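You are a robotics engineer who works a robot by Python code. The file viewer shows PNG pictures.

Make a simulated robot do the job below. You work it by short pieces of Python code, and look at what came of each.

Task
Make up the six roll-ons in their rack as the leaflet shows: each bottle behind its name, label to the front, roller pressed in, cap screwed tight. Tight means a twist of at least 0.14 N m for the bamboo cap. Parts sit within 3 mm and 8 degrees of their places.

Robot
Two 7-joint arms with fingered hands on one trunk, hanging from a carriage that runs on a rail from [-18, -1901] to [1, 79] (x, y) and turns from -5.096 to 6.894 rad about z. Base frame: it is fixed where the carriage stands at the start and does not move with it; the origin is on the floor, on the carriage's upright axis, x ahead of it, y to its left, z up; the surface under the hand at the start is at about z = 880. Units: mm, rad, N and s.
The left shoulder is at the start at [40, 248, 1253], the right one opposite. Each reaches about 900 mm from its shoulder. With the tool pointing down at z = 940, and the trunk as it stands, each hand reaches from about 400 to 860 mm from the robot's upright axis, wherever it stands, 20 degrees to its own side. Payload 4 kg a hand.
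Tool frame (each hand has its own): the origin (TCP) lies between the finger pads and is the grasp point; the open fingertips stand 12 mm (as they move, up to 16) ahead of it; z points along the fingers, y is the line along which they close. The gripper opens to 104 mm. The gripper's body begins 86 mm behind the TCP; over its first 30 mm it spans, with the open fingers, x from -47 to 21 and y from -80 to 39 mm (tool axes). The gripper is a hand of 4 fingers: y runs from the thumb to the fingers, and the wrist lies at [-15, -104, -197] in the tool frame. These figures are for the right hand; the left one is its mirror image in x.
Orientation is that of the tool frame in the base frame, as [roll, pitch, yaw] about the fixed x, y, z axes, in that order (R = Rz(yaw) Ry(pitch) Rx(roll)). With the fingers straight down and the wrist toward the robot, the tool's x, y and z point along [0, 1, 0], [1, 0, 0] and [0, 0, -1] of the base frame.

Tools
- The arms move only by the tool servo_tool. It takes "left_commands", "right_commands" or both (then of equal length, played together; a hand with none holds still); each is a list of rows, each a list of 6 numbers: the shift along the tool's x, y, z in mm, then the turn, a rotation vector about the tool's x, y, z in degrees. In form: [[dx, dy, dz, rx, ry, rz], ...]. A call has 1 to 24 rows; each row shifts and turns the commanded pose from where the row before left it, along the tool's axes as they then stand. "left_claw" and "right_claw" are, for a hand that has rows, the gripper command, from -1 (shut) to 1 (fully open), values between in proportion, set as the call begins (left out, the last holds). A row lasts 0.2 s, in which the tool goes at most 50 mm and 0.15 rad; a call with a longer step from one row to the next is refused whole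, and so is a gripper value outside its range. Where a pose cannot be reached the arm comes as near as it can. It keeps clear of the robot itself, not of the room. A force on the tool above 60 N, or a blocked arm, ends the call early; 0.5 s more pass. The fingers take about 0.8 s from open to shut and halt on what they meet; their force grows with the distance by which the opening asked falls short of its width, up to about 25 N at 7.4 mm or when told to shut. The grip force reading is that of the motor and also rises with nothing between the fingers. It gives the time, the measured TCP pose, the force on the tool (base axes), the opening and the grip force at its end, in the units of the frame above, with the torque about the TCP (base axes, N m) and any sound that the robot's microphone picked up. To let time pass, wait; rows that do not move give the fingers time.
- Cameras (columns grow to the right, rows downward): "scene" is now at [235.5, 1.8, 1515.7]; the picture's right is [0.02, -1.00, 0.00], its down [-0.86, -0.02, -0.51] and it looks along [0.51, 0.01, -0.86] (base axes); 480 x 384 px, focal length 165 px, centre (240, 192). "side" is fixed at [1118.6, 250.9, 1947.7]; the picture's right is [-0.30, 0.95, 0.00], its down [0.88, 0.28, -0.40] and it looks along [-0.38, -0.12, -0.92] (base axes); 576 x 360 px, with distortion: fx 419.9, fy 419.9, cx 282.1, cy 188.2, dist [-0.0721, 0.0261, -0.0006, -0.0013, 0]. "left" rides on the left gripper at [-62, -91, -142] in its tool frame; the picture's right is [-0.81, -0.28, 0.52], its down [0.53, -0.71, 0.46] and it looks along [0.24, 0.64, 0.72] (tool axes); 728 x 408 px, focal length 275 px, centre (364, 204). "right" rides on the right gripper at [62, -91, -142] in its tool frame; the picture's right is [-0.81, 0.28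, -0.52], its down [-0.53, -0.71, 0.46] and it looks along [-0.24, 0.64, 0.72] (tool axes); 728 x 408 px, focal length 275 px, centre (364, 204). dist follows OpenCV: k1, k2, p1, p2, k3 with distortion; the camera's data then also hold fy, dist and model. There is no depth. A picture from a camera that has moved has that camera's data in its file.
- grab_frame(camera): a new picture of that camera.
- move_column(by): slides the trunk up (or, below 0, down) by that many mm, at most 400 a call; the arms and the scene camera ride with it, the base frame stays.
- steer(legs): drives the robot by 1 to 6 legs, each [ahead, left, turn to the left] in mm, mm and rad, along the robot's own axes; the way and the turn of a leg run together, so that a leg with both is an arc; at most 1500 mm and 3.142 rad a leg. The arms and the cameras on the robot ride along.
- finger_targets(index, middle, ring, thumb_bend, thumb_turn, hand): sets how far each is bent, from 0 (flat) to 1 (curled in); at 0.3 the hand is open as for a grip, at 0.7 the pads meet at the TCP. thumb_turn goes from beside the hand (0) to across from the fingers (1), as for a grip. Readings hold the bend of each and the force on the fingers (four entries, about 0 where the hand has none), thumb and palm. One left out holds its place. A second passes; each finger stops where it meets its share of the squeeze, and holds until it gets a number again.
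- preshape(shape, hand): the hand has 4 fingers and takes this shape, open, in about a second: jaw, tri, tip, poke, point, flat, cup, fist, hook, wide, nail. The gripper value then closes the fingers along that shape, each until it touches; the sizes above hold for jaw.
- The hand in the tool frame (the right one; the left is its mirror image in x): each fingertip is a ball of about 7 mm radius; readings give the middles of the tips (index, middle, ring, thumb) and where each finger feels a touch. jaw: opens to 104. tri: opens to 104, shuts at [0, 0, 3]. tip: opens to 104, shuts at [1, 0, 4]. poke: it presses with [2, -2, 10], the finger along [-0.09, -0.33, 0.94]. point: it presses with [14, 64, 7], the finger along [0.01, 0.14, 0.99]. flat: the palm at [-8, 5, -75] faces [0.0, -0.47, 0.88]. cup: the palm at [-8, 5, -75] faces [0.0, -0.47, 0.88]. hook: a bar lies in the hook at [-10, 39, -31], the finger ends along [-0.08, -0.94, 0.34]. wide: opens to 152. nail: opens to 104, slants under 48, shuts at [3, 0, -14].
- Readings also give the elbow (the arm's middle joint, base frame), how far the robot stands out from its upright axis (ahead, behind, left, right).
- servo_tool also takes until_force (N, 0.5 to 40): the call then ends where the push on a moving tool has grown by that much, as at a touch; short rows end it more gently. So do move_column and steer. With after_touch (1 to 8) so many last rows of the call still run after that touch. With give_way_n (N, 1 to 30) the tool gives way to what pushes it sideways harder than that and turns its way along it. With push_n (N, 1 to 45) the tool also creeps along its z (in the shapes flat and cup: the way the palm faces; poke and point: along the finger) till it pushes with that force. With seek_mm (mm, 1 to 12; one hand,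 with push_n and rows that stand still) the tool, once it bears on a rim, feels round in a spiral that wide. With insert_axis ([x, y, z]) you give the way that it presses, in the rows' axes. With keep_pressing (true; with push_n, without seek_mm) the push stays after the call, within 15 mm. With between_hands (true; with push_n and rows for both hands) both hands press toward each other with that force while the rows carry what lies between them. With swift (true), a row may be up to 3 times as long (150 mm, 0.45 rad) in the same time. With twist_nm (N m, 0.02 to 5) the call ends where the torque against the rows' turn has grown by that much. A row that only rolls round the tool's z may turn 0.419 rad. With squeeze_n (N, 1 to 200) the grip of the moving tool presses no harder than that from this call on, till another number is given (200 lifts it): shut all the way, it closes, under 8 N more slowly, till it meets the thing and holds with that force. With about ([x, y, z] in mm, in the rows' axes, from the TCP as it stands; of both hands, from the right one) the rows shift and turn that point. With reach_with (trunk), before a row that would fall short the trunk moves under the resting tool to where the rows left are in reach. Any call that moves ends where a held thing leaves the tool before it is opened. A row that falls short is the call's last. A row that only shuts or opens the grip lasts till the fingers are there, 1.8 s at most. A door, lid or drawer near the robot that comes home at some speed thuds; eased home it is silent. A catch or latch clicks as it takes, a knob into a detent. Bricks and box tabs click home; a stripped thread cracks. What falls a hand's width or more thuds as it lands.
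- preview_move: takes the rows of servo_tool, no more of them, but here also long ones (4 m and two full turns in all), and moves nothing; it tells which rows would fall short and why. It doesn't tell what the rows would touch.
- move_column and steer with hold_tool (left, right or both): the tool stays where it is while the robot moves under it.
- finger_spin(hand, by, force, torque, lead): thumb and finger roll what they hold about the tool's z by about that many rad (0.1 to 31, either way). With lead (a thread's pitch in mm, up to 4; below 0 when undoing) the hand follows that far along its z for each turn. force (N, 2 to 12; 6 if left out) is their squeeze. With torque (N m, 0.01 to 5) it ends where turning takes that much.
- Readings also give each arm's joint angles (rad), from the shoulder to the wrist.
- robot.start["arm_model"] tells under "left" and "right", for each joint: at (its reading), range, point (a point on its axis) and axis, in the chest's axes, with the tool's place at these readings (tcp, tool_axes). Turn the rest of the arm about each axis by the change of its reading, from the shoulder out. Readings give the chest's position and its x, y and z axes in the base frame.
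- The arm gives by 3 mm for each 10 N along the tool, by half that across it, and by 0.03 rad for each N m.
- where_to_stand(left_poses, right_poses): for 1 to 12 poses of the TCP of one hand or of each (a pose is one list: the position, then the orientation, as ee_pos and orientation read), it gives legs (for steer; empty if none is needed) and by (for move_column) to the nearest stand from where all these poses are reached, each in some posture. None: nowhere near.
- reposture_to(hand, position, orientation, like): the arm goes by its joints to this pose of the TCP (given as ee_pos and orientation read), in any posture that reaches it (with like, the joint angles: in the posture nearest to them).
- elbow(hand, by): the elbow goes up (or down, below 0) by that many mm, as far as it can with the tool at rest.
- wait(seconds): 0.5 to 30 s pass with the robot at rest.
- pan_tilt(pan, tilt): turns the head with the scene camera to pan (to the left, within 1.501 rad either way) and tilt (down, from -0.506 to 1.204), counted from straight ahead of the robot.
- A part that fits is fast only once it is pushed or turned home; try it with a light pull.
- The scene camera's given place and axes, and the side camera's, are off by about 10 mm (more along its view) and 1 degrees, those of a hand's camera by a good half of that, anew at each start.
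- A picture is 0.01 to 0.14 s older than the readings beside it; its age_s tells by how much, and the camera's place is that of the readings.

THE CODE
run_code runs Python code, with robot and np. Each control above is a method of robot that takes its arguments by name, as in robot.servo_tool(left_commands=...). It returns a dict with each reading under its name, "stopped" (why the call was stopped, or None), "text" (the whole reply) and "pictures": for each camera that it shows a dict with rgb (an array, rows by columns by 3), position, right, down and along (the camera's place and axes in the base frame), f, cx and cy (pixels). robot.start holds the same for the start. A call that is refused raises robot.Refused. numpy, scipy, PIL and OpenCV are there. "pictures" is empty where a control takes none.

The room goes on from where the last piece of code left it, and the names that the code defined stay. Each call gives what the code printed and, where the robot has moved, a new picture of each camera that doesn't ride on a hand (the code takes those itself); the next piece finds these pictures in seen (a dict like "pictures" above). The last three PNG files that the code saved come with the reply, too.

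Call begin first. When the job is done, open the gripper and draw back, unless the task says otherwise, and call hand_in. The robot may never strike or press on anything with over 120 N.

Request:
begin()

```text
The code runs in /workdir/runs/start0.
time_s: 0.0
left_ee_pos: [581.3, 288.1, 1219.6]
left_orientation: [-3.141, -0.001, 1.57]
left_ft_force: [-0.2, -0.3, -0.9]
left_wrist_torque: [-0.01, 0.0, 0.0]
left_gripper_width: 103.4
left_grasp_force: 0.2
left_shape: jaw
left_bend: [0.3, 0.3, 0.3, 0.3, 0.97]
left_finger forces: [0.0, 0.0, 0.1, 0.1, 0.0, 0.0]
left_fingertips: [[-5.8, 58.3, 3.2], [10.9, 58.5, 4.1], [27.4, 60.2, 0.5], [-0.1, -58.7, 2.3]]
left_joint angles: [1.4, 0.962, -0.899, 1.801, -2.0, 1.625, -2.468]
left_elbow: [244.7, 500.7, 1238.2]
right_ee_pos: [615.6, -158.4, 1219.3]
right_orientation: [-3.14, 0.0, 1.57]
right_ft_force: [-0.1, 0.3, 0.0]
right_wrist_torque: [0.03, 0.01, 0.03]
right_gripper_width: 103.7
right_grasp_force: 0.0
right_shape: jaw
right_bend: [0.3, 0.3, 0.3, 0.3, 0.97]
right_finger forces: [0.0, 0.0, 0.1, 0.0, 0.0, 0.0]
right_fingertips: [[5.8, 58.3, 3.0], [-11.2, 59.0, 3.9], [-28.3, 59.0, 0.3], [0.5, -59.6, 2.0]]
right_joint angles: [1.644, 0.682, -1.23, 1.649, -2.005, 1.562, -2.25]
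right_elbow: [308.3, -432.7, 1279.2]
trunk travel left (down, up): [-375.0, 388.0]
robot x, y, heading: [-0.9, 2.5, 0.004]
stands out: [692.0, 94.0, 582.0, 509.0]
chest position: [0.7, -0.6, 1252.7]
chest axes: [[1.0, 0.0, 0.0], [0.0, 1.0, 0.0], [0.0, 0.0, 1.0]]
head pan, tilt: [0.024, 1.03]
at 0 s; pictures: scene, side
```

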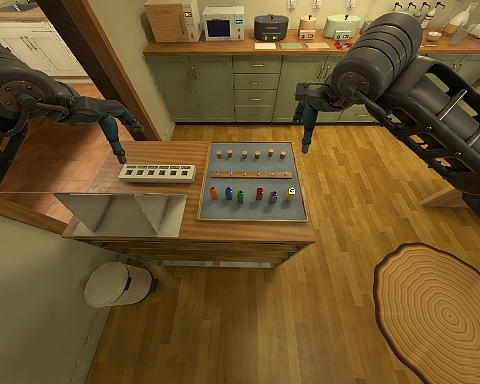

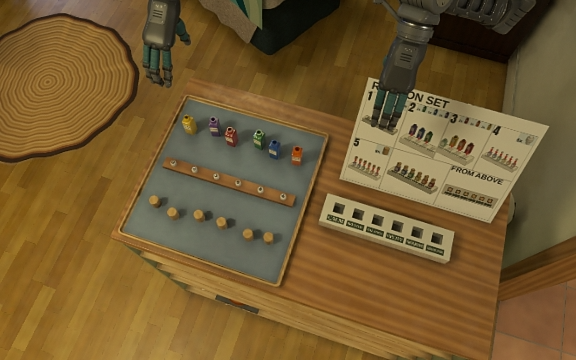

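```python
from PIL import Image
import json
print({k:(v if k not in('pictures','text') else None) for k,v in robot.start.items()})
def save(p,name,scale=1,crop=None):
    im=Image.fromarray(p['rgb'] if isinstance(p,dict) else p)
    if crop: im=im.crop(crop)
    if scale!=1: im=im.resize((int(im.width*scale),int(im.height*scale)),Image.LANCZOS)
    im.save(name)
def grab(c):
    r=robot.grab_frame(camera=c)
    return r['pictures'][c]
s=grab('side'); print({k:v for k,v in s.items() if k!='rgb'})
save(s,'a.png',4,(300,60,570,280))
l=grab('left'); r=grab('right')
print({k:v for k,v in l.items() if k!='rgb'})
save(l,'b.png',1.5); save(r,'c.png',1.5)
```

```text
{'stopped': None, 'text': None, 'time_s': 0.0, 'left_ee_pos': [581.3, 288.1, 1219.6], 'left_orientation': [-3.141, -0.001, 1.57], 'left_ft_force': [-0.2, -0.3, -0.9], 'left_wrist_torque': [-0.01, 0.0, 0.0], 'left_gripper_width': 103.4, 'left_grasp_force': 0.2, 'left_shape': 'jaw', 'left_bend': [0.3, 0.3, 0.3, 0.3, 0.97], 'left_finger forces': [0.0, 0.0, 0.1, 0.1, 0.0, 0.0], 'left_fingertips': [[-5.8, 58.3, 3.2], [10.9, 58.5, 4.1], [27.4, 60.2, 0.5], [-0.1, -58.7, 2.3]], 'left_joint angles': [1.4, 0.962, -0.899, 1.801, -2.0, 1.625, -2.468], 'left_elbow': [244.7, 500.7, 1238.2], 'right_ee_pos': [615.6, -158.4, 1219.3], 'right_orientation': [-3.14, 0.0, 1.57], 'right_ft_force': [-0.1, 0.3, 0.0], 'right_wrist_torque': [0.03, 0.01, 0.03], 'right_gripper_width': 103.7, 'right_grasp_force': 0.0, 'right_shape': 'jaw', 'right_bend': [0.3, 0.3, 0.3, 0.3, 0.97], 'right_finger forces': [0.0, 0.0, 0.1, 0.0, 0.0, 0.0], 'right_fingertips': [[5.8, 58.3, 3.0], [-11.2, 59.0, 3.9], [-28.3, 59.0, 0.3], [0.5, -59.6, 2.0]], 'right_joint angles': [1.644, 0.682, -1.23, 1.649, -2.005, 1.562, -2.25], 'right_elbow': [308.3, -432.7, 1279.2], 'trunk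 travel left (down, up)': [-375.0, 388.0], 'robot x, y, heading': [-0.9, 2.5, 0.004], 'stands out': [692.0, 94.0, 582.0, 509.0], 'chest position': [0.7, -0.6, 1252.7], 'chest axes': [[1.0, 0.0, 0.0], [0.0, 1.0, 0.0], [0.0, 0.0, 1.0]], 'head pan, tilt': [0.024, 1.03], 'pictures': None, 'arm_model': {'left': {'at': [1.39906, 0.96115, -0.89902, 1.80066, -2.00067, 1.62473, -2.46755], 'range': [[-1.15192, 2.96706], [-0.40143, 2.56563], [-2.56563, 2.56563], [0.03491, 2.51327], [-2.86234, 2.86234], [-2.00713, 2.00713], [-3.00197, 3.00197]], 'point': [[40.0, 176.5, 0.0], [40.0, 248.3, 0.0], [94.9, 328.1, -9.5], [245.8, 500.5, -16.3], [334.3, 451.8, 42.0], [475.5, 302.9, 164.5], [508.6, 302.9, 120.6]], 'axis': [[0.0, -1.0, 0.0], [0.171, 0.0, 0.9853], [-0.5641, -0.8199, 0.0979], [0.369, -0.3564, -0.8584], [-0.5907, 0.6231, -0.5126], [0.4984, 0.7814, 0.3755], [-0.6017, 0.0001, 0.7987]], 'slides': [False, False, False, False, False, False, False], 'tcp': [579.9, 287.9, -32.7], 'tool_axes': [[-0.0001, 1.0, -0.0001], [1.0, 0.0001, -0.0001], [-0.0001, -0.0001, -1.0]]}, 'right': {'at': [1.64445, 0.68225, -1.22993, 1.64934, -2.00608, 1.56277, -2.24921], 'range': [[-1.15192, 2.96706], [-0.40143, 2.56563], [-2.56563, 2.56563], [0.03491, 2.51327], [-2.86234, 2.86234], [-2.00713, 2.00713], [-3.00197, 3.00197]], 'point': [[40.0, -176.5, 0.0], [40.0, -248.3, 0.0], [115.3, -309.6, 5.6], [308.6, -430.4, 30.1], [390.6, -360.4, 74.6], [511.5, -174.2, 163.4], [544.6, -174.2, 119.5]], 'axis': [[0.0, -1.0, 0.0], [0.0736, 0.0, -0.9973], [0.774, -0.6306, 0.0571], [-0.2796, -0.2594, 0.9244], [0.5057, 0.7787, 0.3715], [-0.6222, 0.6274, -0.4682], [0.6017, 0.0006, -0.7987]], 'slides': [False, False, False, False, False, False, False], 'tcp': [615.9, -159.1, -33.9], 'tool_axes': [[-0.0006, 1.0, 0.0003], [1.0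, 0.0006, -0.0002], [-0.0002, 0.0003, -1.0]]}}}
{'position': array([1118.6,  250.9, 1947.7]), 'right': array([-0.3013,  0.9535,  0.    ]), 'down': array([ 0.8755,  0.2766, -0.3962]), 'along': array([-0.3778, -0.1194, -0.9182]), 'f': 419.9, 'cx': 282.1, 'cy': 188.2, 'fy': 419.9, 'dist': array([-0.0721,  0.0261, -0.0006, -0.0013,  0.    ]), 'model': 'radial', 'age_s': 0.108}
{'position': array([ 489.9,  226.1, 1361.1]), 'right': array([-0.2744, -0.8108, -0.5171]), 'down': array([-0.7127,  0.5324, -0.4567]), 'along': array([ 0.6456,  0.2433, -0.724 ]), 'f': 275.2, 'cx': 364.0, 'cy': 204.0, 'age_s': 0.118}
at 0 s; pictures: a.png, b.png, c.png
```

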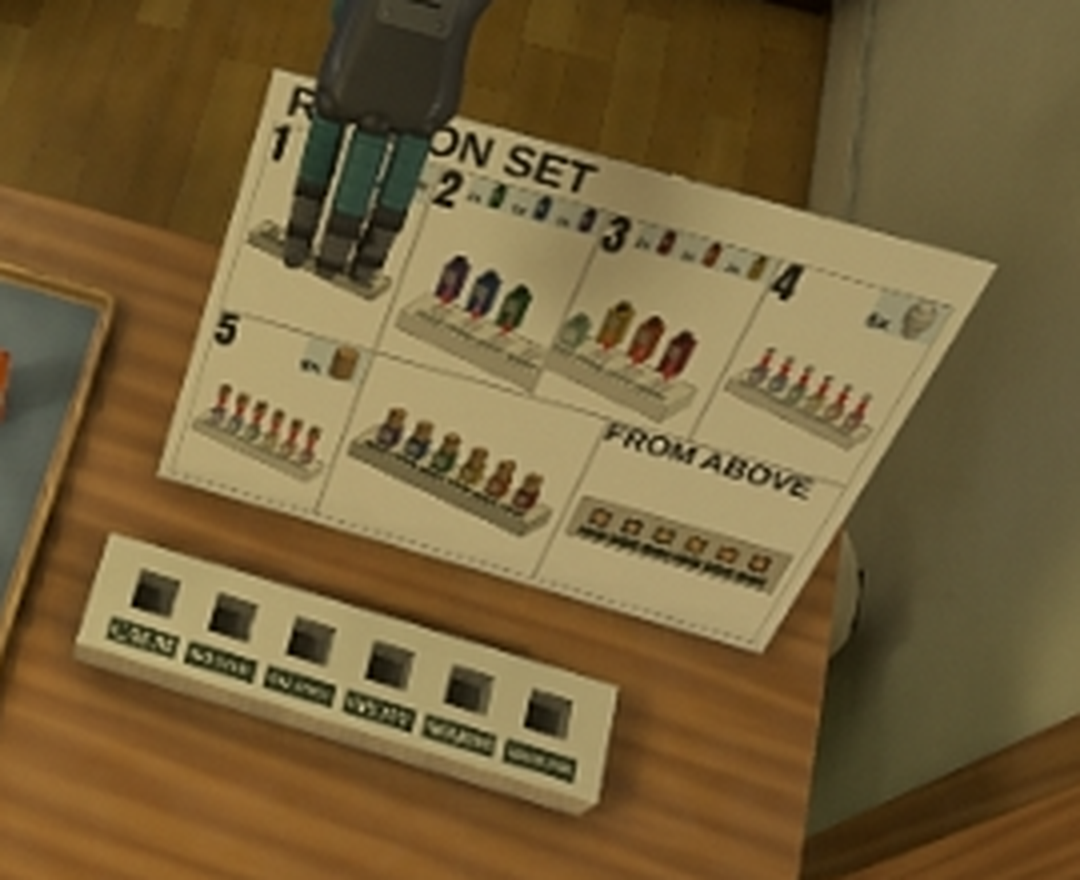

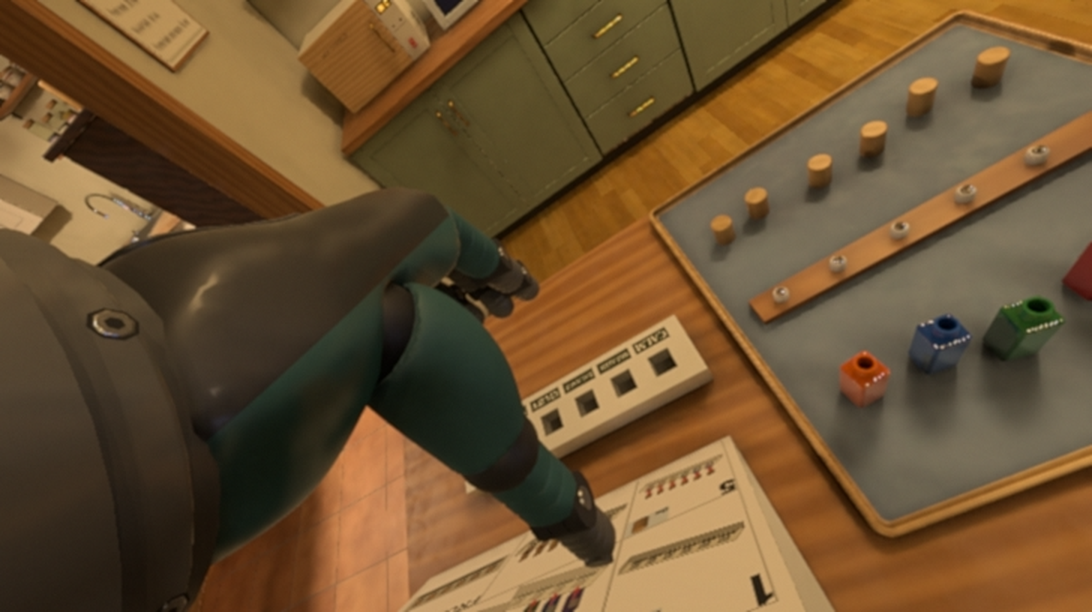

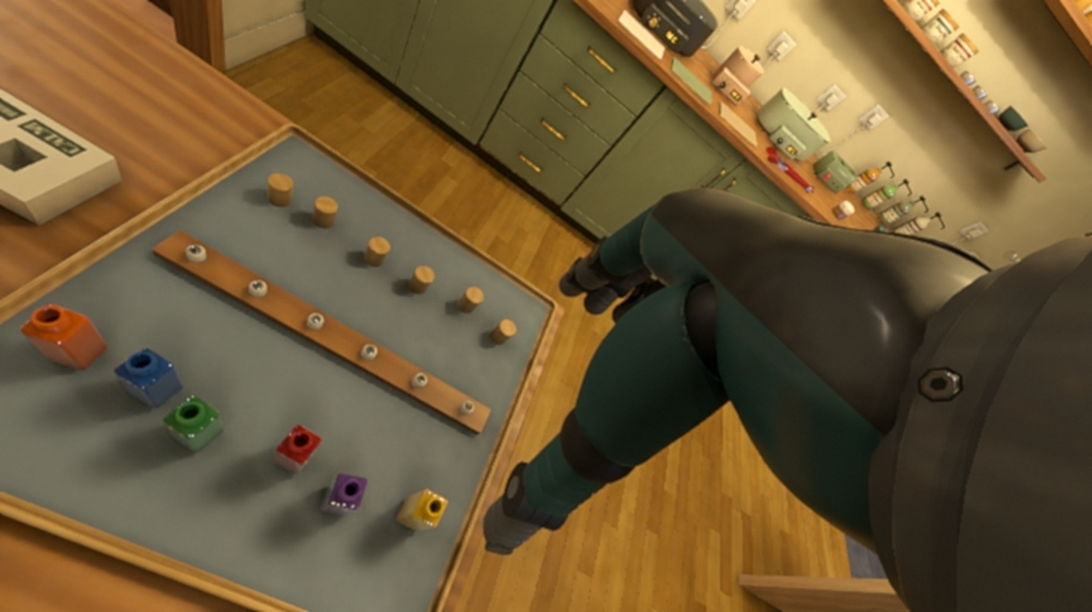

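```python
import cv2
from scipy.spatial.transform import Rotation as Rot
sc=grab('scene')
save(s,'a.png',5,(120,85,340,290))
save(sc,'b.png',4,(50,130,330,260))
def ray(p,u,v):
    x=(u-p['cx'])/p['f']; y=(v-p['cy'])/p.get('fy',p['f'])
    if 'dist' in p and p['dist'] is not None:
        K=np.array([[p['f'],0,p['cx']],[0,p.get('fy',p['f']),p['cy']],[0,0,1.]])
        x,y=cv2.undistortPoints(np.array([[[u,v]]],float),K,np.array(p['dist']))[0,0]
    d=np.array(p['along'])+x*np.array(p['right'])+y*np.array(p['down'])
    return np.array(p['position'],float),d/np.linalg.norm(d)
def onz(p,u,v,z):
    o,d=ray(p,u,v); return o+d*(z-o[2])/d[2]
def proj(p,X):
    X=np.array(X,float)-np.array(p['position'])
    x=X@np.array(p['right']);y=X@np.array(p['down']);z=X@np.array(p['along'])
    x=x/z;y=y/z
    if 'dist' in p and p['dist'] is not None:
        k1,k2,p1,p2,k3=p['dist'];r2=x*x+y*y;g=1+k1*r2+k2*r2*r2
        x,y=x*g+2*p1*x*y+p2*(r2+2*x*x),y*g+p1*(r2+2*y*y)+2*p2*x*y
    return np.array([p['cx']+p['f']*x,p['cy']+p.get('fy',p['f'])*y]).T
def tri(obs):
    A=np.zeros((3,3));b=np.zeros(3)
    for p,u,v in obs:
        o,d=ray(p,u,v);M=np.eye(3)-np.outer(d,d);A+=M;b+=M@o
    X=np.linalg.solve(A,b)
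    return X,[np.round(proj(p,X)-[u,v],1).tolist() for p,u,v in obs]
np.set_printoptions(precision=3,suppress=True,linewidth=160)
for n,(u,v) in dict(h1=(339,208),h6=(437,238),lf_bl=(340,178),lf_br=(490,222),tray1=(186,96),tray2=(328,133),tray3=(283,286),tray4=(121,231),yel=(189,128),orange=(297,160),cap1=(154,202),cap6=(268,239)).items():
    print(n,onz(s,u,v,890))
print(tri([(s,368,77),(sc,186,194)]),tri([(s,549,126),(sc,54,194)]))
```

```text
h1 [692.616 277.033 890.   ]
h6 [696.759 546.464 890.   ]
lf_bl [605.538 257.424 890.   ]
lf_br [609.136 678.81  890.   ]
tray1 [ 479.617 -258.356  890.   ]
tray2 [475.98  188.195 890.   ]
tray3 [936.88  195.886 890.   ]
tray4 [ 930.153 -256.669  890.   ]
yel [ 582.18  -205.281  890.   ]
orange [587.938 127.372 890.   ]
cap1 [ 827.426 -206.475  890.   ]
cap6 [832.199 121.8   890.   ]
(array([ 455.372,  207.796, 1121.329]), [[-20.7, 2.1], [-18.9, 1.7]]) (array([ 468.348,  651.097, 1093.501]), [[-26.1, 12.0], [-30.6, -0.5]])
at 0 s; pictures: a.png, b.png
```

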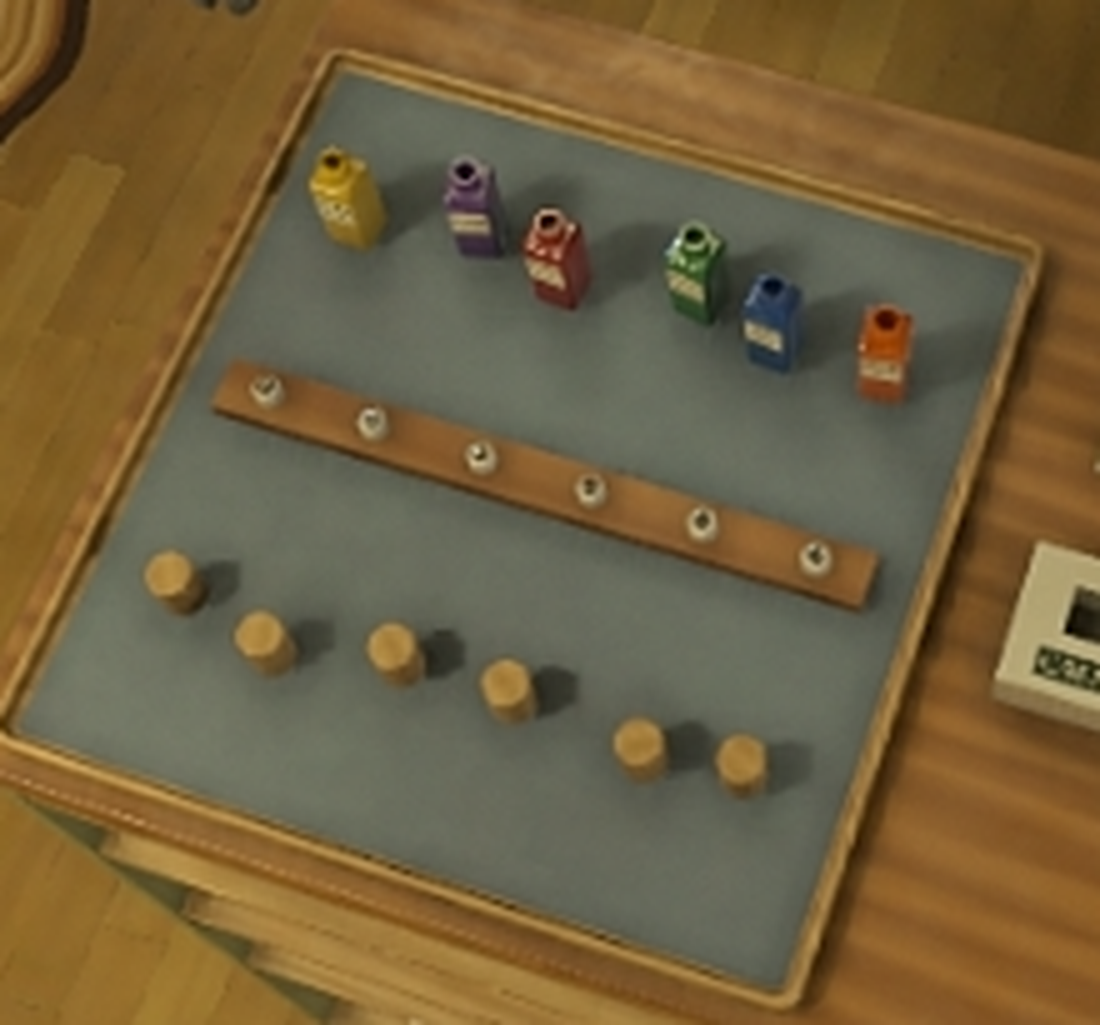

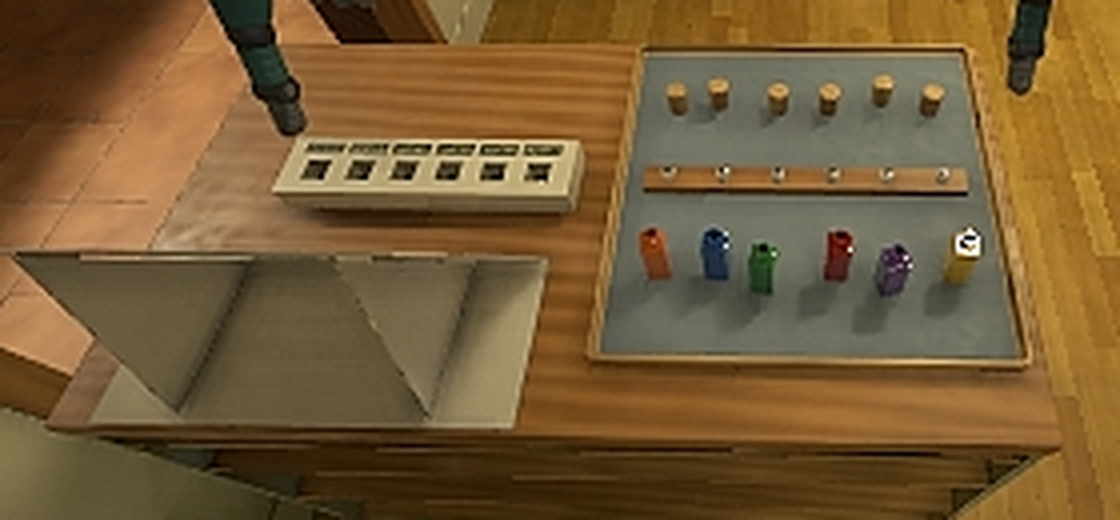

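```python
import time
S=dict(robot.start)
def upd(r):
    global S
    if 'left_ee_pos' in r: S=r
    return r
def pose(h,r=None):
    r=r or S
    return np.array(r[h+'_ee_pos'],float),Rot.from_euler('xyz',r[h+'_orientation']).as_matrix()
def Rdown(yaw_deg=0,tx=0,ty=0):
    # yaw 0: tool y along +x base
    R0=np.array([[0,1,0],[1,0,0],[0,0,-1.]])
    return Rot.from_euler('z',yaw_deg,degrees=True).as_matrix()@R0@Rot.from_euler('xy',[tx,ty],degrees=True).as_matrix()
def rows_to(p0,R0,p1,R1,step=40,astep=0.12,n=None):
    rv=Rot.from_matrix(R0.T@R1).as_rotvec()
    if n is None: n=max(1,int(np.ceil(np.linalg.norm(p1-p0)/step)),int(np.ceil(np.linalg.norm(rv)/astep)))
    rows=[];R=R0.copy()
    for k in range(n):
        d=R.T@((p1-p0)/n); rows.append([*map(float,d),*map(float,np.degrees(rv/n))])
        R=R@Rot.from_rotvec(rv/n).as_matrix()
    return rows
def segdist(a,b,c,d):
    t=np.linspace(0,1,60)[:,None]
    P=a+(b-a)*t;Q=c+(d-c)*np.linspace(0,1,90)[:,None]
    return np.linalg.norm(P[:,None]-Q[None],axis=2).min()
LE=(np.array([455,255,1140.]),np.array([458,677,1140.]))
def wrist(h,r=None):
    p,R=pose(h,r); return p+R@np.array([15 if h=='left' else -15,-104,-197.])
def clear(h='left',r=None):
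    r=r or S
    return segdist(np.array(r[h+'_elbow'],float),wrist(h,r),*LE)
def rep(h='left'):
    p,R=pose(h)
    yaw=np.degrees(np.arctan2(R[1,1],R[0,1]))
    print(f"t={S['time_s']} {h} p={p} yaw={yaw:.1f} z={R[:,2]} F={S[h+'_ft_force']} T={S[h+'_wrist_torque']} w={S[h+'_gripper_width']} g={S[h+'_grasp_force']} elb={S[h+'_elbow']} clr={clear(h):.0f} stop={S['stopped']}")
def servo(h,rows,claw=None,**kw):
    a={h+'_commands':rows}
    if claw is not None: a[h+'_claw']=float(claw)
    return upd(robot.servo_tool(**a,**kw))
def move(h,p1=None,R1=None,step=40,astep=0.12,claw=None,quiet=False,**kw):
    p0,R0=pose(h)
    p1=p0 if p1 is None else np.array(p1,float); R1=R0 if R1 is None else R1
    rows=rows_to(p0,R0,p1,R1,step,astep)
    for i in range(0,len(rows),24):
        r=servo(h,rows[i:i+24],claw,**kw)
        if r['stopped']: break
    if not quiet: rep(h)
    return r
r=robot.grab_frame(camera='side'); print([k for k in r]); print(r['text'])
r=upd(robot.move_column(by=150)); print(r['text'])
r=move('left',[520,60,1330]); print(r['text']); print(list(r['pictures']))
s=grab('side'); save(s,'a.png',5,(325,65,560,235))
```

```text
['stopped', 'text', 'taken', 'pictures']
taken
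time_s: 2.4
left_ee_pos: [580.3, 286.5, 1369.6]
left_orientation: [-3.141, -0.001, 1.57]
left_ft_force: [-0.4, -0.3, 0.0]
left_wrist_torque: [0.0, 0.01, -0.01]
left_gripper_width: 103.4
left_grasp_force: 0.1
left_shape: jaw
left_bend: [0.3, 0.3, 0.3, 0.3, 0.97]
left_finger forces: [0.1, 0.0, 0.0, 0.0, 0.1, 0.0]
left_fingertips: [[-5.8, 58.3, 3.2], [10.9, 58.5, 4.1], [27.4, 60.2, 0.5], [-0.1, -58.7, 2.3]]
left_joint angles: [1.382, 0.96, -0.885, 1.806, -2.011, 1.627, -2.468]
left_elbow: [243.6, 498.8, 1384.4]
right_ee_pos: [615.4, -159.2, 1368.4]
right_orientation: [-3.14, 0.0, 1.57]
right_ft_force: [0.3, 0.4, 0.6]
right_wrist_torque: [-0.02, 0.0, 0.0]
right_gripper_width: 103.7
right_grasp_force: 0.1
right_shape: jaw
right_bend: [0.3, 0.3, 0.3, 0.3, 0.97]
right_finger forces: [0.0, 0.1, 0.1, 0.0, 0.0, 0.0]
right_fingertips: [[5.8, 58.3, 3.0], [-11.2, 59.0, 3.9], [-28.3, 59.0, 0.3], [0.5, -59.6, 2.0]]
right_joint angles: [1.635, 0.684, -1.225, 1.655, -2.012, 1.562, -2.248]
right_elbow: [308.6, -431.0, 1433.9]
trunk travel left (down, up): [-525.0, 238.0]
robot x, y, heading: [-0.9, 2.5, 0.004]
stands out: [692.0, 94.0, 582.0, 509.0]
chest position: [-0.3, 0.1, 1405.1]
chest axes: [[1.0, 0.0, -0.0001], [0.0, 1.0, 0.0], [0.0001, 0.0, 1.0]]
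head pan, tilt: [0.024, 1.03]
t=4.1 left p=[ 518.5   60.8 1329.4] yaw=0.1 z=[-0.001  0.003 -1.   ] F=[0.2, -0.4, 0.0] T=[-0.02, 0.01, 0.0] w=103.4 g=0.1 elb=[331.8, 393.6, 1392.7] clr=282 stop=None
time_s: 4.1
left_ee_pos: [518.5, 60.8, 1329.4]
left_orientation: [-3.141, -0.003, 1.572]
left_ft_force: [0.2, -0.4, 0.0]
left_wrist_torque: [-0.02, 0.01, 0.0]
left_gripper_width: 103.4
left_grasp_force: 0.1
left_shape: jaw
left_bend: [0.3, 0.3, 0.3, 0.3, 0.97]
left_finger forces: [0.1, 0.1, 0.1, 0.0, 0.0, 0.1]
left_fingertips: [[-5.8, 58.3, 3.2], [10.9, 58.5, 4.1], [27.4, 60.2, 0.5], [-0.1, -58.7, 2.3]]
left_joint angles: [1.482, 0.539, -1.134, 1.953, -2.15, 1.791, -1.932]
left_elbow: [331.8, 393.6, 1392.7]
right_ee_pos: [615.5, -159.0, 1368.9]
right_orientation: [-3.14, 0.0, 1.57]
right_ft_force: [-0.1, -0.5, 0.6]
right_wrist_torque: [-0.03, -0.01, 0.01]
right_gripper_width: 103.7
right_grasp_force: 0.1
right_shape: jaw
right_bend: [0.3, 0.3, 0.3, 0.3, 0.97]
right_finger forces: [0.1, 0.0, 0.1, 0.1, 0.0, 0.0]
right_fingertips: [[5.8, 58.3, 3.0], [-11.2, 59.0, 3.9], [-28.3, 59.0, 0.3], [0.5, -59.6, 2.0]]
right_joint angles: [1.635, 0.682, -1.225, 1.653, -2.012, 1.564, -2.248]
right_elbow: [307.3, -429.3, 1434.9]
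left joints allow a turn about the tool's z of: [0.873, -1.396]
trunk travel left (down, up): [-525.0, 238.0]
robot x, y, heading: [-0.9, 2.5, 0.004]
stands out: [692.0, 94.0, 465.0, 509.0]
chest position: [-0.2, 0.2, 1405.1]
chest axes: [[1.0, 0.0001, 0.0], [-0.0001, 1.0, 0.0001], [0.0, -0.0001, 1.0]]
head pan, tilt: [0.024, 1.03]
[]
at 4 s; pictures: scene, side, a.png
```

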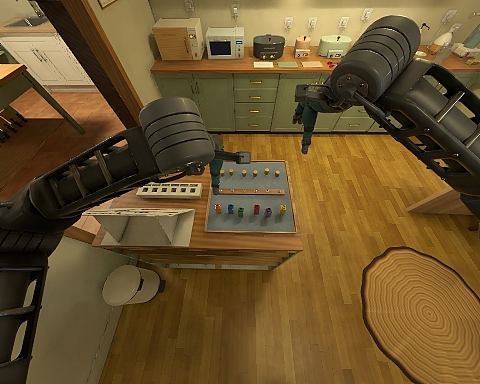

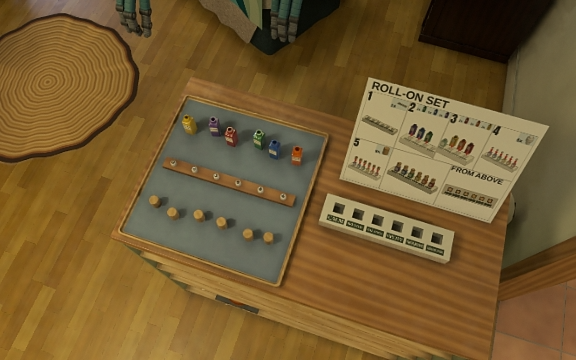

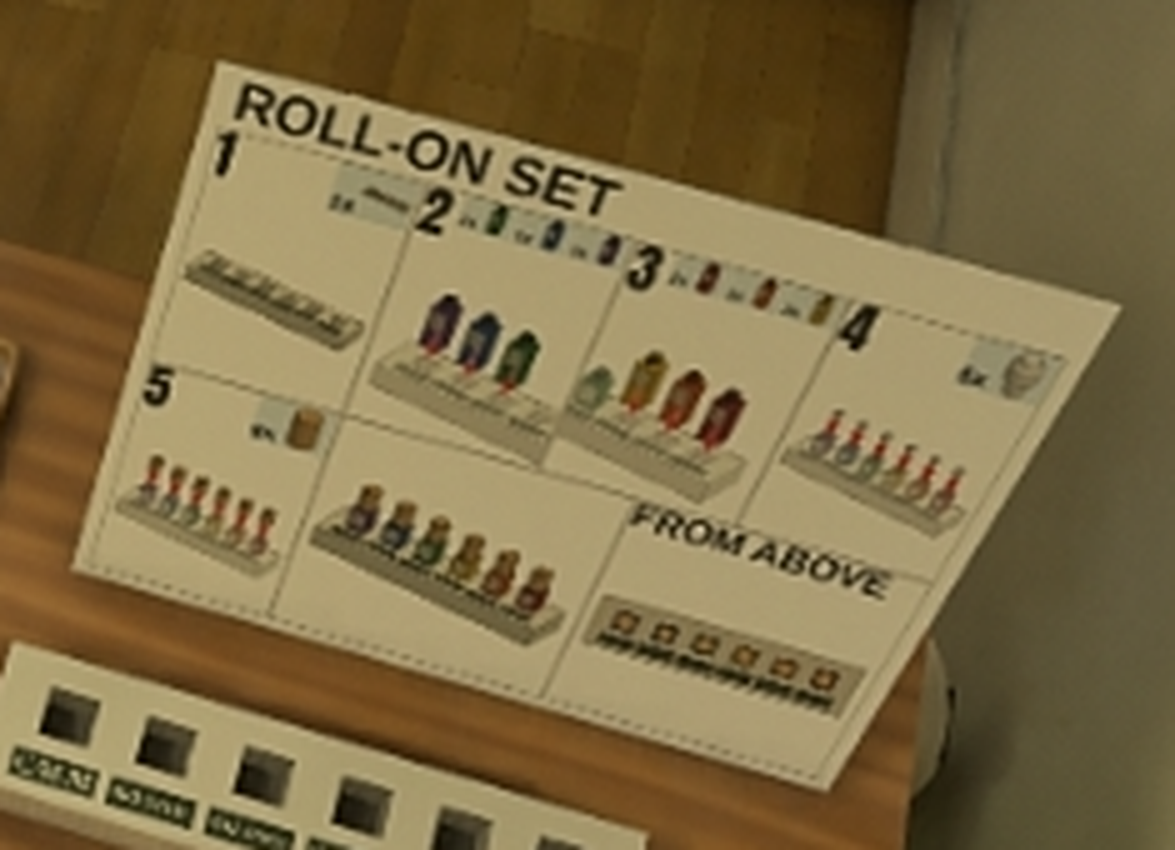

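```python
Z=[[0,0,0,0,0,0]]
for shp in ['tri','tip','nail','jaw']:
    r=upd(robot.preshape(shape=shp,hand='left'))
    print(shp,r['left_gripper_width'],r['left_fingertips'],r['left_bend'])
    for c in [0,-0.3,-0.5,-0.7,-0.9]:
        r=servo('left',Z*2,c)
        print('  ',c,r['left_gripper_width'],r['left_fingertips'],r['left_bend'],r['left_grasp_force'])
        if c==-0.5 and shp!='jaw':
            l=grab('left'); save(l,f'{shp}.png',1.5)
```

```text
tri 102.2 [[-8.6, 57.6, 2.8], [9.5, 59.2, 3.7], [25.2, -6.8, -52.1], [-0.1, -58.7, 2.3]] [0.31, 0.3, 0.93, 0.3, 0.97]
   0 51.4 [[-8.3, 33.5, 2.5], [10.0, 32.6, 3.6], [24.3, -6.2, -55.3], [0.5, -33.7, 2.7]] [0.5, 0.5, 0.95, 0.5, 1.0] 0.0
   -0.3 34.2 [[-8.8, 24.2, 3.7], [9.0, 24.5, 3.6], [24.3, -6.2, -55.3], [0.4, -26.0, 3.7]] [0.56, 0.56, 0.95, 0.57, 1.0] 0.0
   -0.5 23.3 [[-9.8, 18.8, 3.5], [8.1, 19.8, 3.4], [25.0, -7.7, -55.9], [-0.2, -16.6, 3.9]] [0.61, 0.61, 0.95, 0.62, 1.0] 0.1
   -0.7 13.9 [[-9.3, 15.3, 4.2], [9.2, 15.6, 4.0], [25.0, -7.7, -55.9], [0.8, -14.1, 3.7]] [0.64, 0.64, 0.95, 0.66, 1.0] 0.2
   -0.9 4.3 [[-7.9, 9.9, 3.6], [9.6, 10.3, 3.9], [25.0, -7.7, -55.9], [0.5, -10.3, 2.6]] [0.68, 0.68, 0.95, 0.69, 1.0] 0.1
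tip 95.8 [[-1.0, 56.0, 3.1], [8.9, -5.6, -44.2], [25.0, -7.7, -55.9], [0.9, -57.7, 2.4]] [0.32, 0.91, 0.95, 0.34, 0.98]
   0 50.3 [[-0.1, 31.5, 3.3], [9.5, -3.5, -47.2], [25.2, -6.9, -54.6], [0.1, -32.7, 3.3]] [0.5, 0.93, 0.95, 0.5, 1.0] 0.0
   -0.3 34.9 [[-0.6, 25.2, 4.3], [9.5, -3.5, -47.2], [25.2, -6.9, -54.6], [0.2, -25.9, 3.3]] [0.56, 0.93, 0.95, 0.57, 1.0] 0.0
   -0.5 25.5 [[-0.5, 18.8, 3.0], [9.5, -3.5, -47.2], [25.2, -6.9, -54.6], [0.7, -19.6, 2.3]] [0.6, 0.93, 0.95, 0.61, 1.0] 0.1
   -0.7 12.9 [[-0.3, 12.6, 3.6], [9.5, -3.5, -47.2], [24.4, -7.1, -56.4], [-0.2, -14.3, 2.5]] [0.65, 0.93, 0.95, 0.65, 1.0] 0.0
   -0.9 6.9 [[-1.4, 8.5, 3.4], [9.5, -3.5, -47.2], [24.8, -7.3, -54.4], [0.2, -10.1, 3.2]] [0.68, 0.93, 0.95, 0.67, 1.0] 0.1
nail 93.9 [[-0.5, 53.2, 4.0], [9.5, -3.5, -47.2], [24.8, -7.3, -54.4], [-0.3, -58.2, 2.1]] [0.33, 0.93, 0.95, 0.35, 0.99]
   0 52.8 [[0.2, 33.4, -11.2], [9.5, -3.5, -47.2], [24.8, -7.3, -54.4], [0.1, -34.3, -11.6]] [0.56, 0.93, 0.95, 0.38, 1.0] 0.0
   -0.3 35.8 [[-2.3, 25.1, -13.7], [9.5, -3.5, -47.2], [24.8, -7.3, -54.4], [-1.0, -25.8, -15.3]] [0.67, 0.93, 0.95, 0.47, 1.0] 0.0
   -0.5 26.0 [[-1.9, 19.9, -14.1], [9.5, -3.5, -47.2], [24.8, -7.3, -54.4], [-2.1, -20.3, -15.1]] [0.71, 0.93, 0.95, 0.5, 1.0] 0.0
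   -0.7 15.1 [[-2.4, 15.2, -14.6], [9.5, -3.5, -47.2], [24.8, -7.3, -54.4], [-3.4, -13.8, -14.8]] [0.73, 0.93, 0.95, 0.5, 1.0] 0.1
   -0.9 3.7 [[-4.6, 8.5, -13.2], [9.5, -3.5, -47.2], [24.8, -7.3, -54.4], [-2.1, -9.9, -14.9]] [0.75, 0.93, 0.95, 0.5, 1.0] 0.1
jaw 94.5 [[-6.0, 57.5, 2.3], [10.5, 52.3, 5.0], [28.4, 55.2, 1.2], [-1.3, -55.9, 1.7]] [0.31, 0.35, 0.34, 0.35, 0.98]
   0 51.1 [[-5.5, 33.2, 3.7], [11.5, 33.7, 4.2], [27.0, 32.9, 0.3], [-0.1, -32.8, 2.4]] [0.5, 0.5, 0.5, 0.51, 1.0] 0.2
   -0.3 37.3 [[-6.1, 25.0, 3.8], [11.6, 25.5, 4.4], [28.1, 25.3, 0.4], [-0.4, -25.9, 2.1]] [0.57, 0.56, 0.56, 0.55, 1.0] 0.0
   -0.5 25.9 [[-6.5, 20.2, 3.7], [11.1, 19.8, 3.8], [28.0, 20.2, 1.4], [0.3, -21.1, 2.9]] [0.6, 0.6, 0.6, 0.6, 1.0] 0.1
   -0.7 14.4 [[-5.2, 14.2, 4.1], [11.0, 15.1, 4.1], [27.7, 15.0, 0.9], [-0.4, -13.8, 2.6]] [0.65, 0.64, 0.64, 0.65, 1.0] 0.0
   -0.9 4.6 [[-6.1, 9.0, 4.7], [11.0, 10.7, 3.9], [28.5, 9.3, 0.9], [-0.5, -10.3, 3.0]] [0.69, 0.68, 0.68, 0.68, 1.0] 0.0
at 34 s; pictures: scene, side, tri.png, tip.png, nail.png
```

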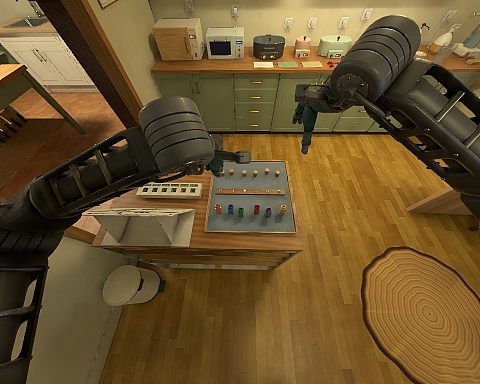

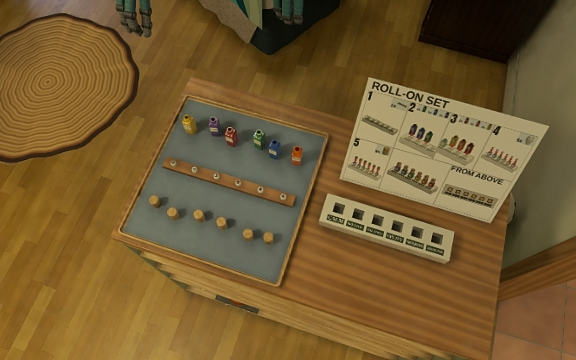

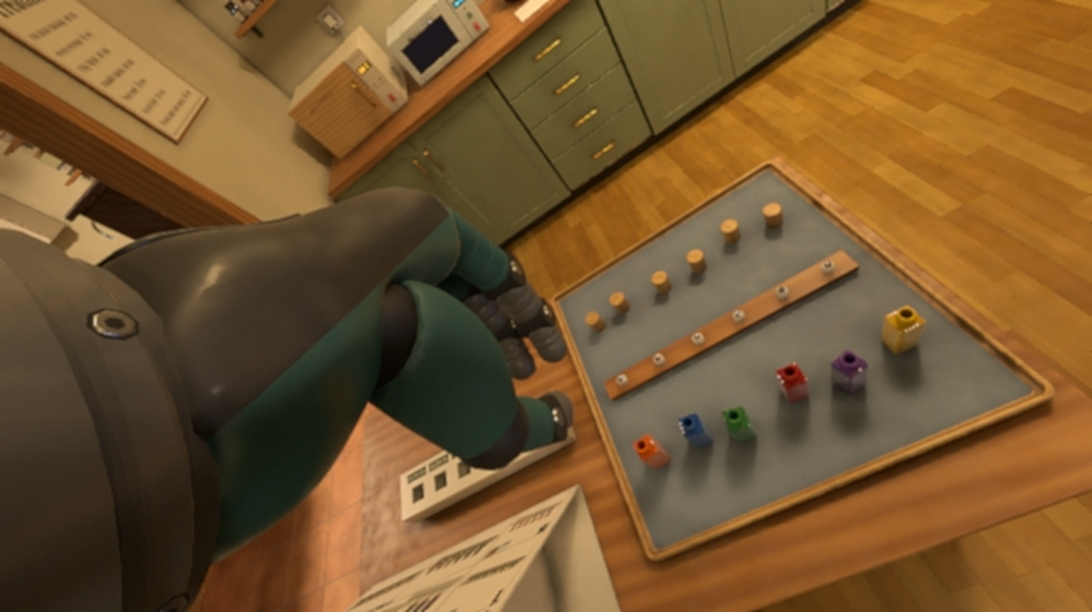

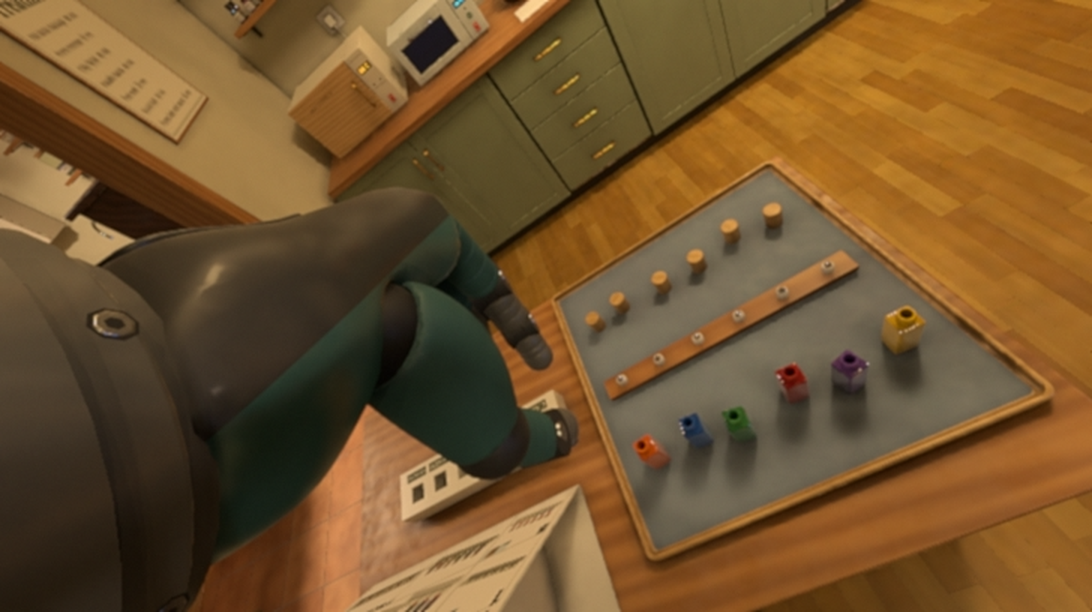

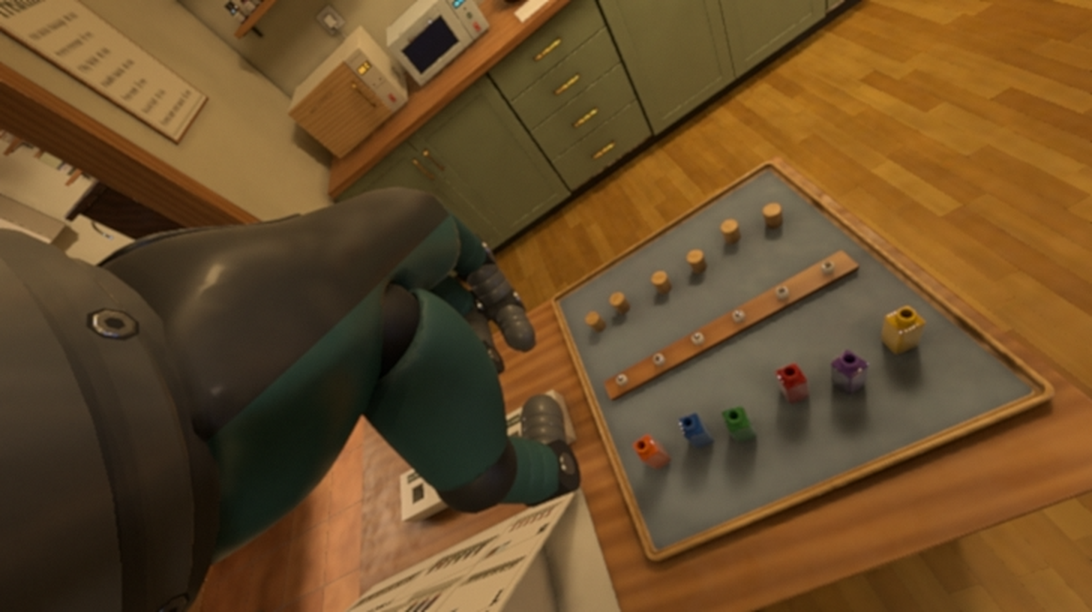

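```python
from scipy.optimize import least_squares
AM=robot.start['arm_model']
def fk(h,q):
    m=AM[h];R=np.eye(3);t=np.zeros(3);pts=[]
    for i in range(7):
        a=np.array(m['axis'][i]);a=a/np.linalg.norm(a);p=np.array(m['point'][i])
        pts.append(R@p+t)
        Ri=cv2.Rodrigues(a*(q[i]-m['at'][i]))[0]
        t=R@(p-Ri@p)+t;R=R@Ri
    return R@np.array(m['tcp'])+t,R@np.array(m['tool_axes']).T,np.array(pts)
def chest(r=None):
    r=r or S
    return np.array(r['chest position']),np.array(r['chest axes']).T
c,C=chest();p,R,pts=fk('left',S['left_joint angles']);print(c+C@p,S['left_ee_pos'],c+C@pts[3],S['left_elbow'])
def ik(h,P,Rt,c,th,q0=None,wup=0.0):
    C=Rot.from_euler('z',th).as_matrix();rg=np.array(AM[h]['range'])
    Pl=C.T@(np.array(P)-c);Rl=C.T@Rt;mid=rg.mean(1);hw=(rg[:,1]-rg[:,0])/2
    def f(q):
        p,R,pts=fk(h,q)
        return np.r_[p-Pl,300*cv2.Rodrigues(Rl.T@R)[0].ravel(),1.5*((q-mid)/hw)**3,wup*(400-pts[3][2])/300]
    q0=np.array(AM[h]['at']) if q0 is None else q0
    s=least_squares(f,np.clip(q0,rg[:,0]+.06,rg[:,1]-.06),bounds=(rg[:,0]+.05,rg[:,1]-.05),max_nfev=60)
    p,R,pts=fk(h,s.x);W=c+(C@pts.T).T
    return s.x,np.linalg.norm(s.fun[:6]),W,min(segdist(W[3],W[5],*LE),segdist(W[1],W[3],*LE))
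for th,cz,cy in [(0,1400,79),(-0.5,1450,79),(-0.5,1520,79),(-0.8,1450,79),(-0.8,1520,79),(-1.05,1450,79),(-1.05,1500,79)]:
    print('---',th,cz,cy)
    for n,P,yaw in [('h1',[693,277,935],0),('h6',[697,546,935],0),('h6',[697,546,935],30),('yel',[582,-205,935],-25),('org',[588,127,935],0),('cap1',[827,-206,905],-35),('cap6',[830,122,905],-10)]:
        q,e,W,cl=ik('left',P,Rdown(yaw),np.array([0,cy,cz]),th)
        print(n,yaw,np.round(q,2),f'err {e:.1f} clr {cl:.0f}',np.round(W[3]))
```

```text
[ 518.468   60.895 1330.549] [518.6, 60.5, 1329.4] [ 332.551  391.002 1391.481] [331.8, 393.6, 1392.7]
--- 0 1400 79
h1 0 [ 1.25  0.49 -1.82  1.08 -2.29  0.65 -2.06] err 0.0 clr 63 [ 322.  454. 1297.]
h6 0 [ 1.23  0.77 -1.83  0.82 -1.57  0.39 -2.95] err 14.1 clr 56 [ 276.  532. 1307.]
h6 30 [ 1.2   0.7  -1.74  0.81 -2.15  0.64 -2.05] err 0.0 clr 60 [ 287.  513. 1297.]
yel -25 [ 1.02 -0.35 -1.57  0.68 -2.6   0.76 -2.19] err 47.9 clr 199 [ 291.  187. 1246.]
org 0 [ 1.28  0.36 -1.92  1.43 -2.55  0.96 -1.57] err 0.0 clr 54 [ 337.  416. 1299.]
cap1 -35 [ 1.12 -0.35 -1.57  0.32 -2.14  0.37 -2.8 ] err 203.2 clr 172 [ 305.  187. 1272.]
cap6 -10 [ 1.14 -0.13 -1.63  0.18 -1.92  0.43 -2.76] err 84.5 clr 73 [ 328.  255. 1267.]
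--- -0.5 1450 79
h1 0 [ 0.64  1.19 -1.28  1.49 -2.68  0.68 -1.73] err 0.0 clr 87 [ 377.  487. 1337.]
h6 0 [ 0.03  1.37 -0.75  1.09 -1.57  0.19 -2.95] err 1.5 clr 83 [ 326.  541. 1364.]
h6 30 [ 0.39  1.39 -1.16  1.2  -2.44  0.51 -1.58] err 0.0 clr 92 [ 344.  532. 1374.]
yel -25 [ 1.18  0.12 -1.92  0.94 -2.46  0.8  -1.67] err 0.0 clr 210 [ 420.  145. 1316.]
org 0 [ 1.12  0.98 -1.92  1.76 -2.81  1.03 -1.21] err 0.0 clr 66 [ 433.  414. 1351.]
cap1 -35 [ 1.04 -0.02 -0.99  0.18 -2.41  0.38 -2.92] err 116.0 clr 219 [ 392.  112. 1300.]
cap6 -10 [ 1.01  0.35 -1.53  0.19 -1.74  0.39 -2.82] err 4.6 clr 121 [ 429.  220. 1284.]
--- -0.5 1520 79
h1 0 [ 0.56  1.03 -1.25  1.26 -2.79  0.57 -1.69] err 0.0 clr 92 [ 377.  456. 1362.]
h6 0 [ 0.81  1.16 -2.03  0.76 -2.26 -0.17 -1.81] err 0.0 clr 102 [ 382.  479. 1403.]
h6 30 [ 0.46  1.18 -1.3   0.92 -2.48  0.39 -1.55] err 0.0 clr 98 [ 358.  496. 1389.]
yel -25 [ 1.02 -0.06 -1.95  0.54 -2.42  0.61 -1.74] err 0.0 clr 262 [ 367.  106. 1342.]
org 0 [ 1.31  0.7  -2.4   1.55 -2.81  0.86 -0.82] err 0.1 clr 95 [ 463.  330. 1430.]
cap1 -35 [ 0.98 -0.   -1.27  0.18 -2.28  0.28 -2.78] err 149.0 clr 241 [ 381.  119. 1348.]
cap6 -10 [ 0.91  0.33 -1.42  0.18 -1.96  0.28 -2.69] err 41.0 clr 138 [ 412.  222. 1328.]
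--- -0.8 1450 79
h1 0 [-0.68  0.93  0.28  1.66 -2.76  0.74 -2.07] err 0.0 clr 61 [ 330.  476. 1286.]
h6 0 [-0.14  1.6  -1.36  1.13 -1.54 -0.36 -2.29] err 0.0 clr 117 [ 442.  447. 1430.]
h6 30 [ 1.28  1.7  -2.49  1.28 -2.81  0.28 -0.81] err 0.1 clr 118 [ 419.  470. 1433.]
yel -25 [ 1.18  0.59 -1.89  1.35 -2.61  0.93 -1.42] err 0.0 clr 225 [ 499.  144. 1331.]
org 0 [ 1.53  1.23 -2.52  1.94 -2.81  1.   -0.87] err 15.1 clr 107 [ 508.  343. 1420.]
cap1 -35 [ 1.02  0.28 -1.24  0.18 -1.99  0.38 -2.95] err 55.0 clr 242 [ 444.   66. 1292.]
cap6 -10 [ 0.88  1.03 -1.58  0.93 -2.29  0.41 -1.97] err 0.0 clr 163 [ 498.  299. 1325.]
--- -0.8 1520 79
h1 0 [-0.45  0.7   0.23  1.43 -2.81  0.66 -2.33] err 4.7 clr 59 [ 305.  430. 1289.]
h6 0 [ 0.04  1.35 -1.53  0.83 -1.69 -0.37 -2.15] err 0.0 clr 115 [ 432.  436. 1420.]
h6 30 [-0.71  1.22 -0.21  1.02 -2.66  0.3  -1.32] err 0.1 clr 108 [ 385.  473. 1410.]
yel -25 [ 1.08  0.45 -1.94  1.1  -2.65  0.8  -1.35] err 0.0 clr 262 [ 472.  116. 1366.]
org 0 [ 1.35  1.   -2.52  1.71 -2.81  0.92 -0.68] err 23.4 clr 127 [ 520.  279. 1453.]
cap1 -35 [ 0.94  0.27 -1.31  0.18 -2.01  0.27 -2.84] err 89.8 clr 266 [ 431.   74. 1338.]
cap6 -10 [ 0.8   0.73 -1.66  0.43 -1.82  0.21 -2.38] err 0.0 clr 167 [ 475.  225. 1336.]
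--- -1.05 1450 79
h1 0 [ 1.73  2.16 -2.52  1.73 -2.81  0.52 -1.58] err 14.3 clr 114 [ 399.  445. 1399.]
h6 0 [ 0.29  1.45 -2.47  1.03 -1.14 -0.8  -2.05] err 0.0 clr 127 [ 509.  333. 1388.]
h6 30 [ 1.82  2.36 -2.5   1.22 -2.4   0.36 -1.86] err 0.0 clr 92 [ 344.  465. 1372.]
yel -25 [ 1.03  0.96 -1.75  1.59 -2.72  1.01 -1.31] err 0.0 clr 243 [ 539.  136. 1337.]
org 0 [-1.1   1.94 -0.13  2.03 -2.81  0.94 -0.49] err 35.8 clr 149 [ 556.  220. 1474.]
cap1 -35 [ 0.97  0.58 -1.5   0.27 -1.57  0.36 -2.95] err 11.7 clr 263 [ 485.   37. 1287.]
cap6 -10 [ 0.12  1.32 -0.87  1.13 -2.48  0.37 -1.75] err 0.0 clr 184 [ 518.  294. 1348.]
--- -1.05 1500 79
h1 0 [ 1.4   1.76 -2.52  1.57 -2.81  0.43 -1.11] err 48.0 clr 166 [ 492.  368. 1483.]
h6 0 [-0.06  1.29 -2.14  0.8  -1.13 -0.75 -1.99] err 0.0 clr 123 [ 488.  339. 1386.]
h6 30 [-0.91  0.59  0.81  1.03 -2.42  0.46 -2.39] err 0.0 clr 73 [ 313.  431. 1324.]
yel -25 [ 0.99  0.86 -1.81  1.44 -2.77  0.92 -1.23] err 0.0 clr 271 [ 528.  115. 1366.]
org 0 [ 1.35  1.37 -2.52  1.86 -2.81  0.95 -0.72] err 44.9 clr 151 [ 545.  261. 1458.]
cap1 -35 [ 0.9   0.53 -1.48  0.21 -1.58  0.27 -2.95] err 36.3 clr 283 [ 470.   34. 1317.]
cap6 -10 [ 0.21  1.15 -0.94  0.91 -2.48  0.3  -1.83] err 0.0 clr 183 [ 509.  268. 1353.]
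at 34 s; pictures: none, as the robot has not moved
```

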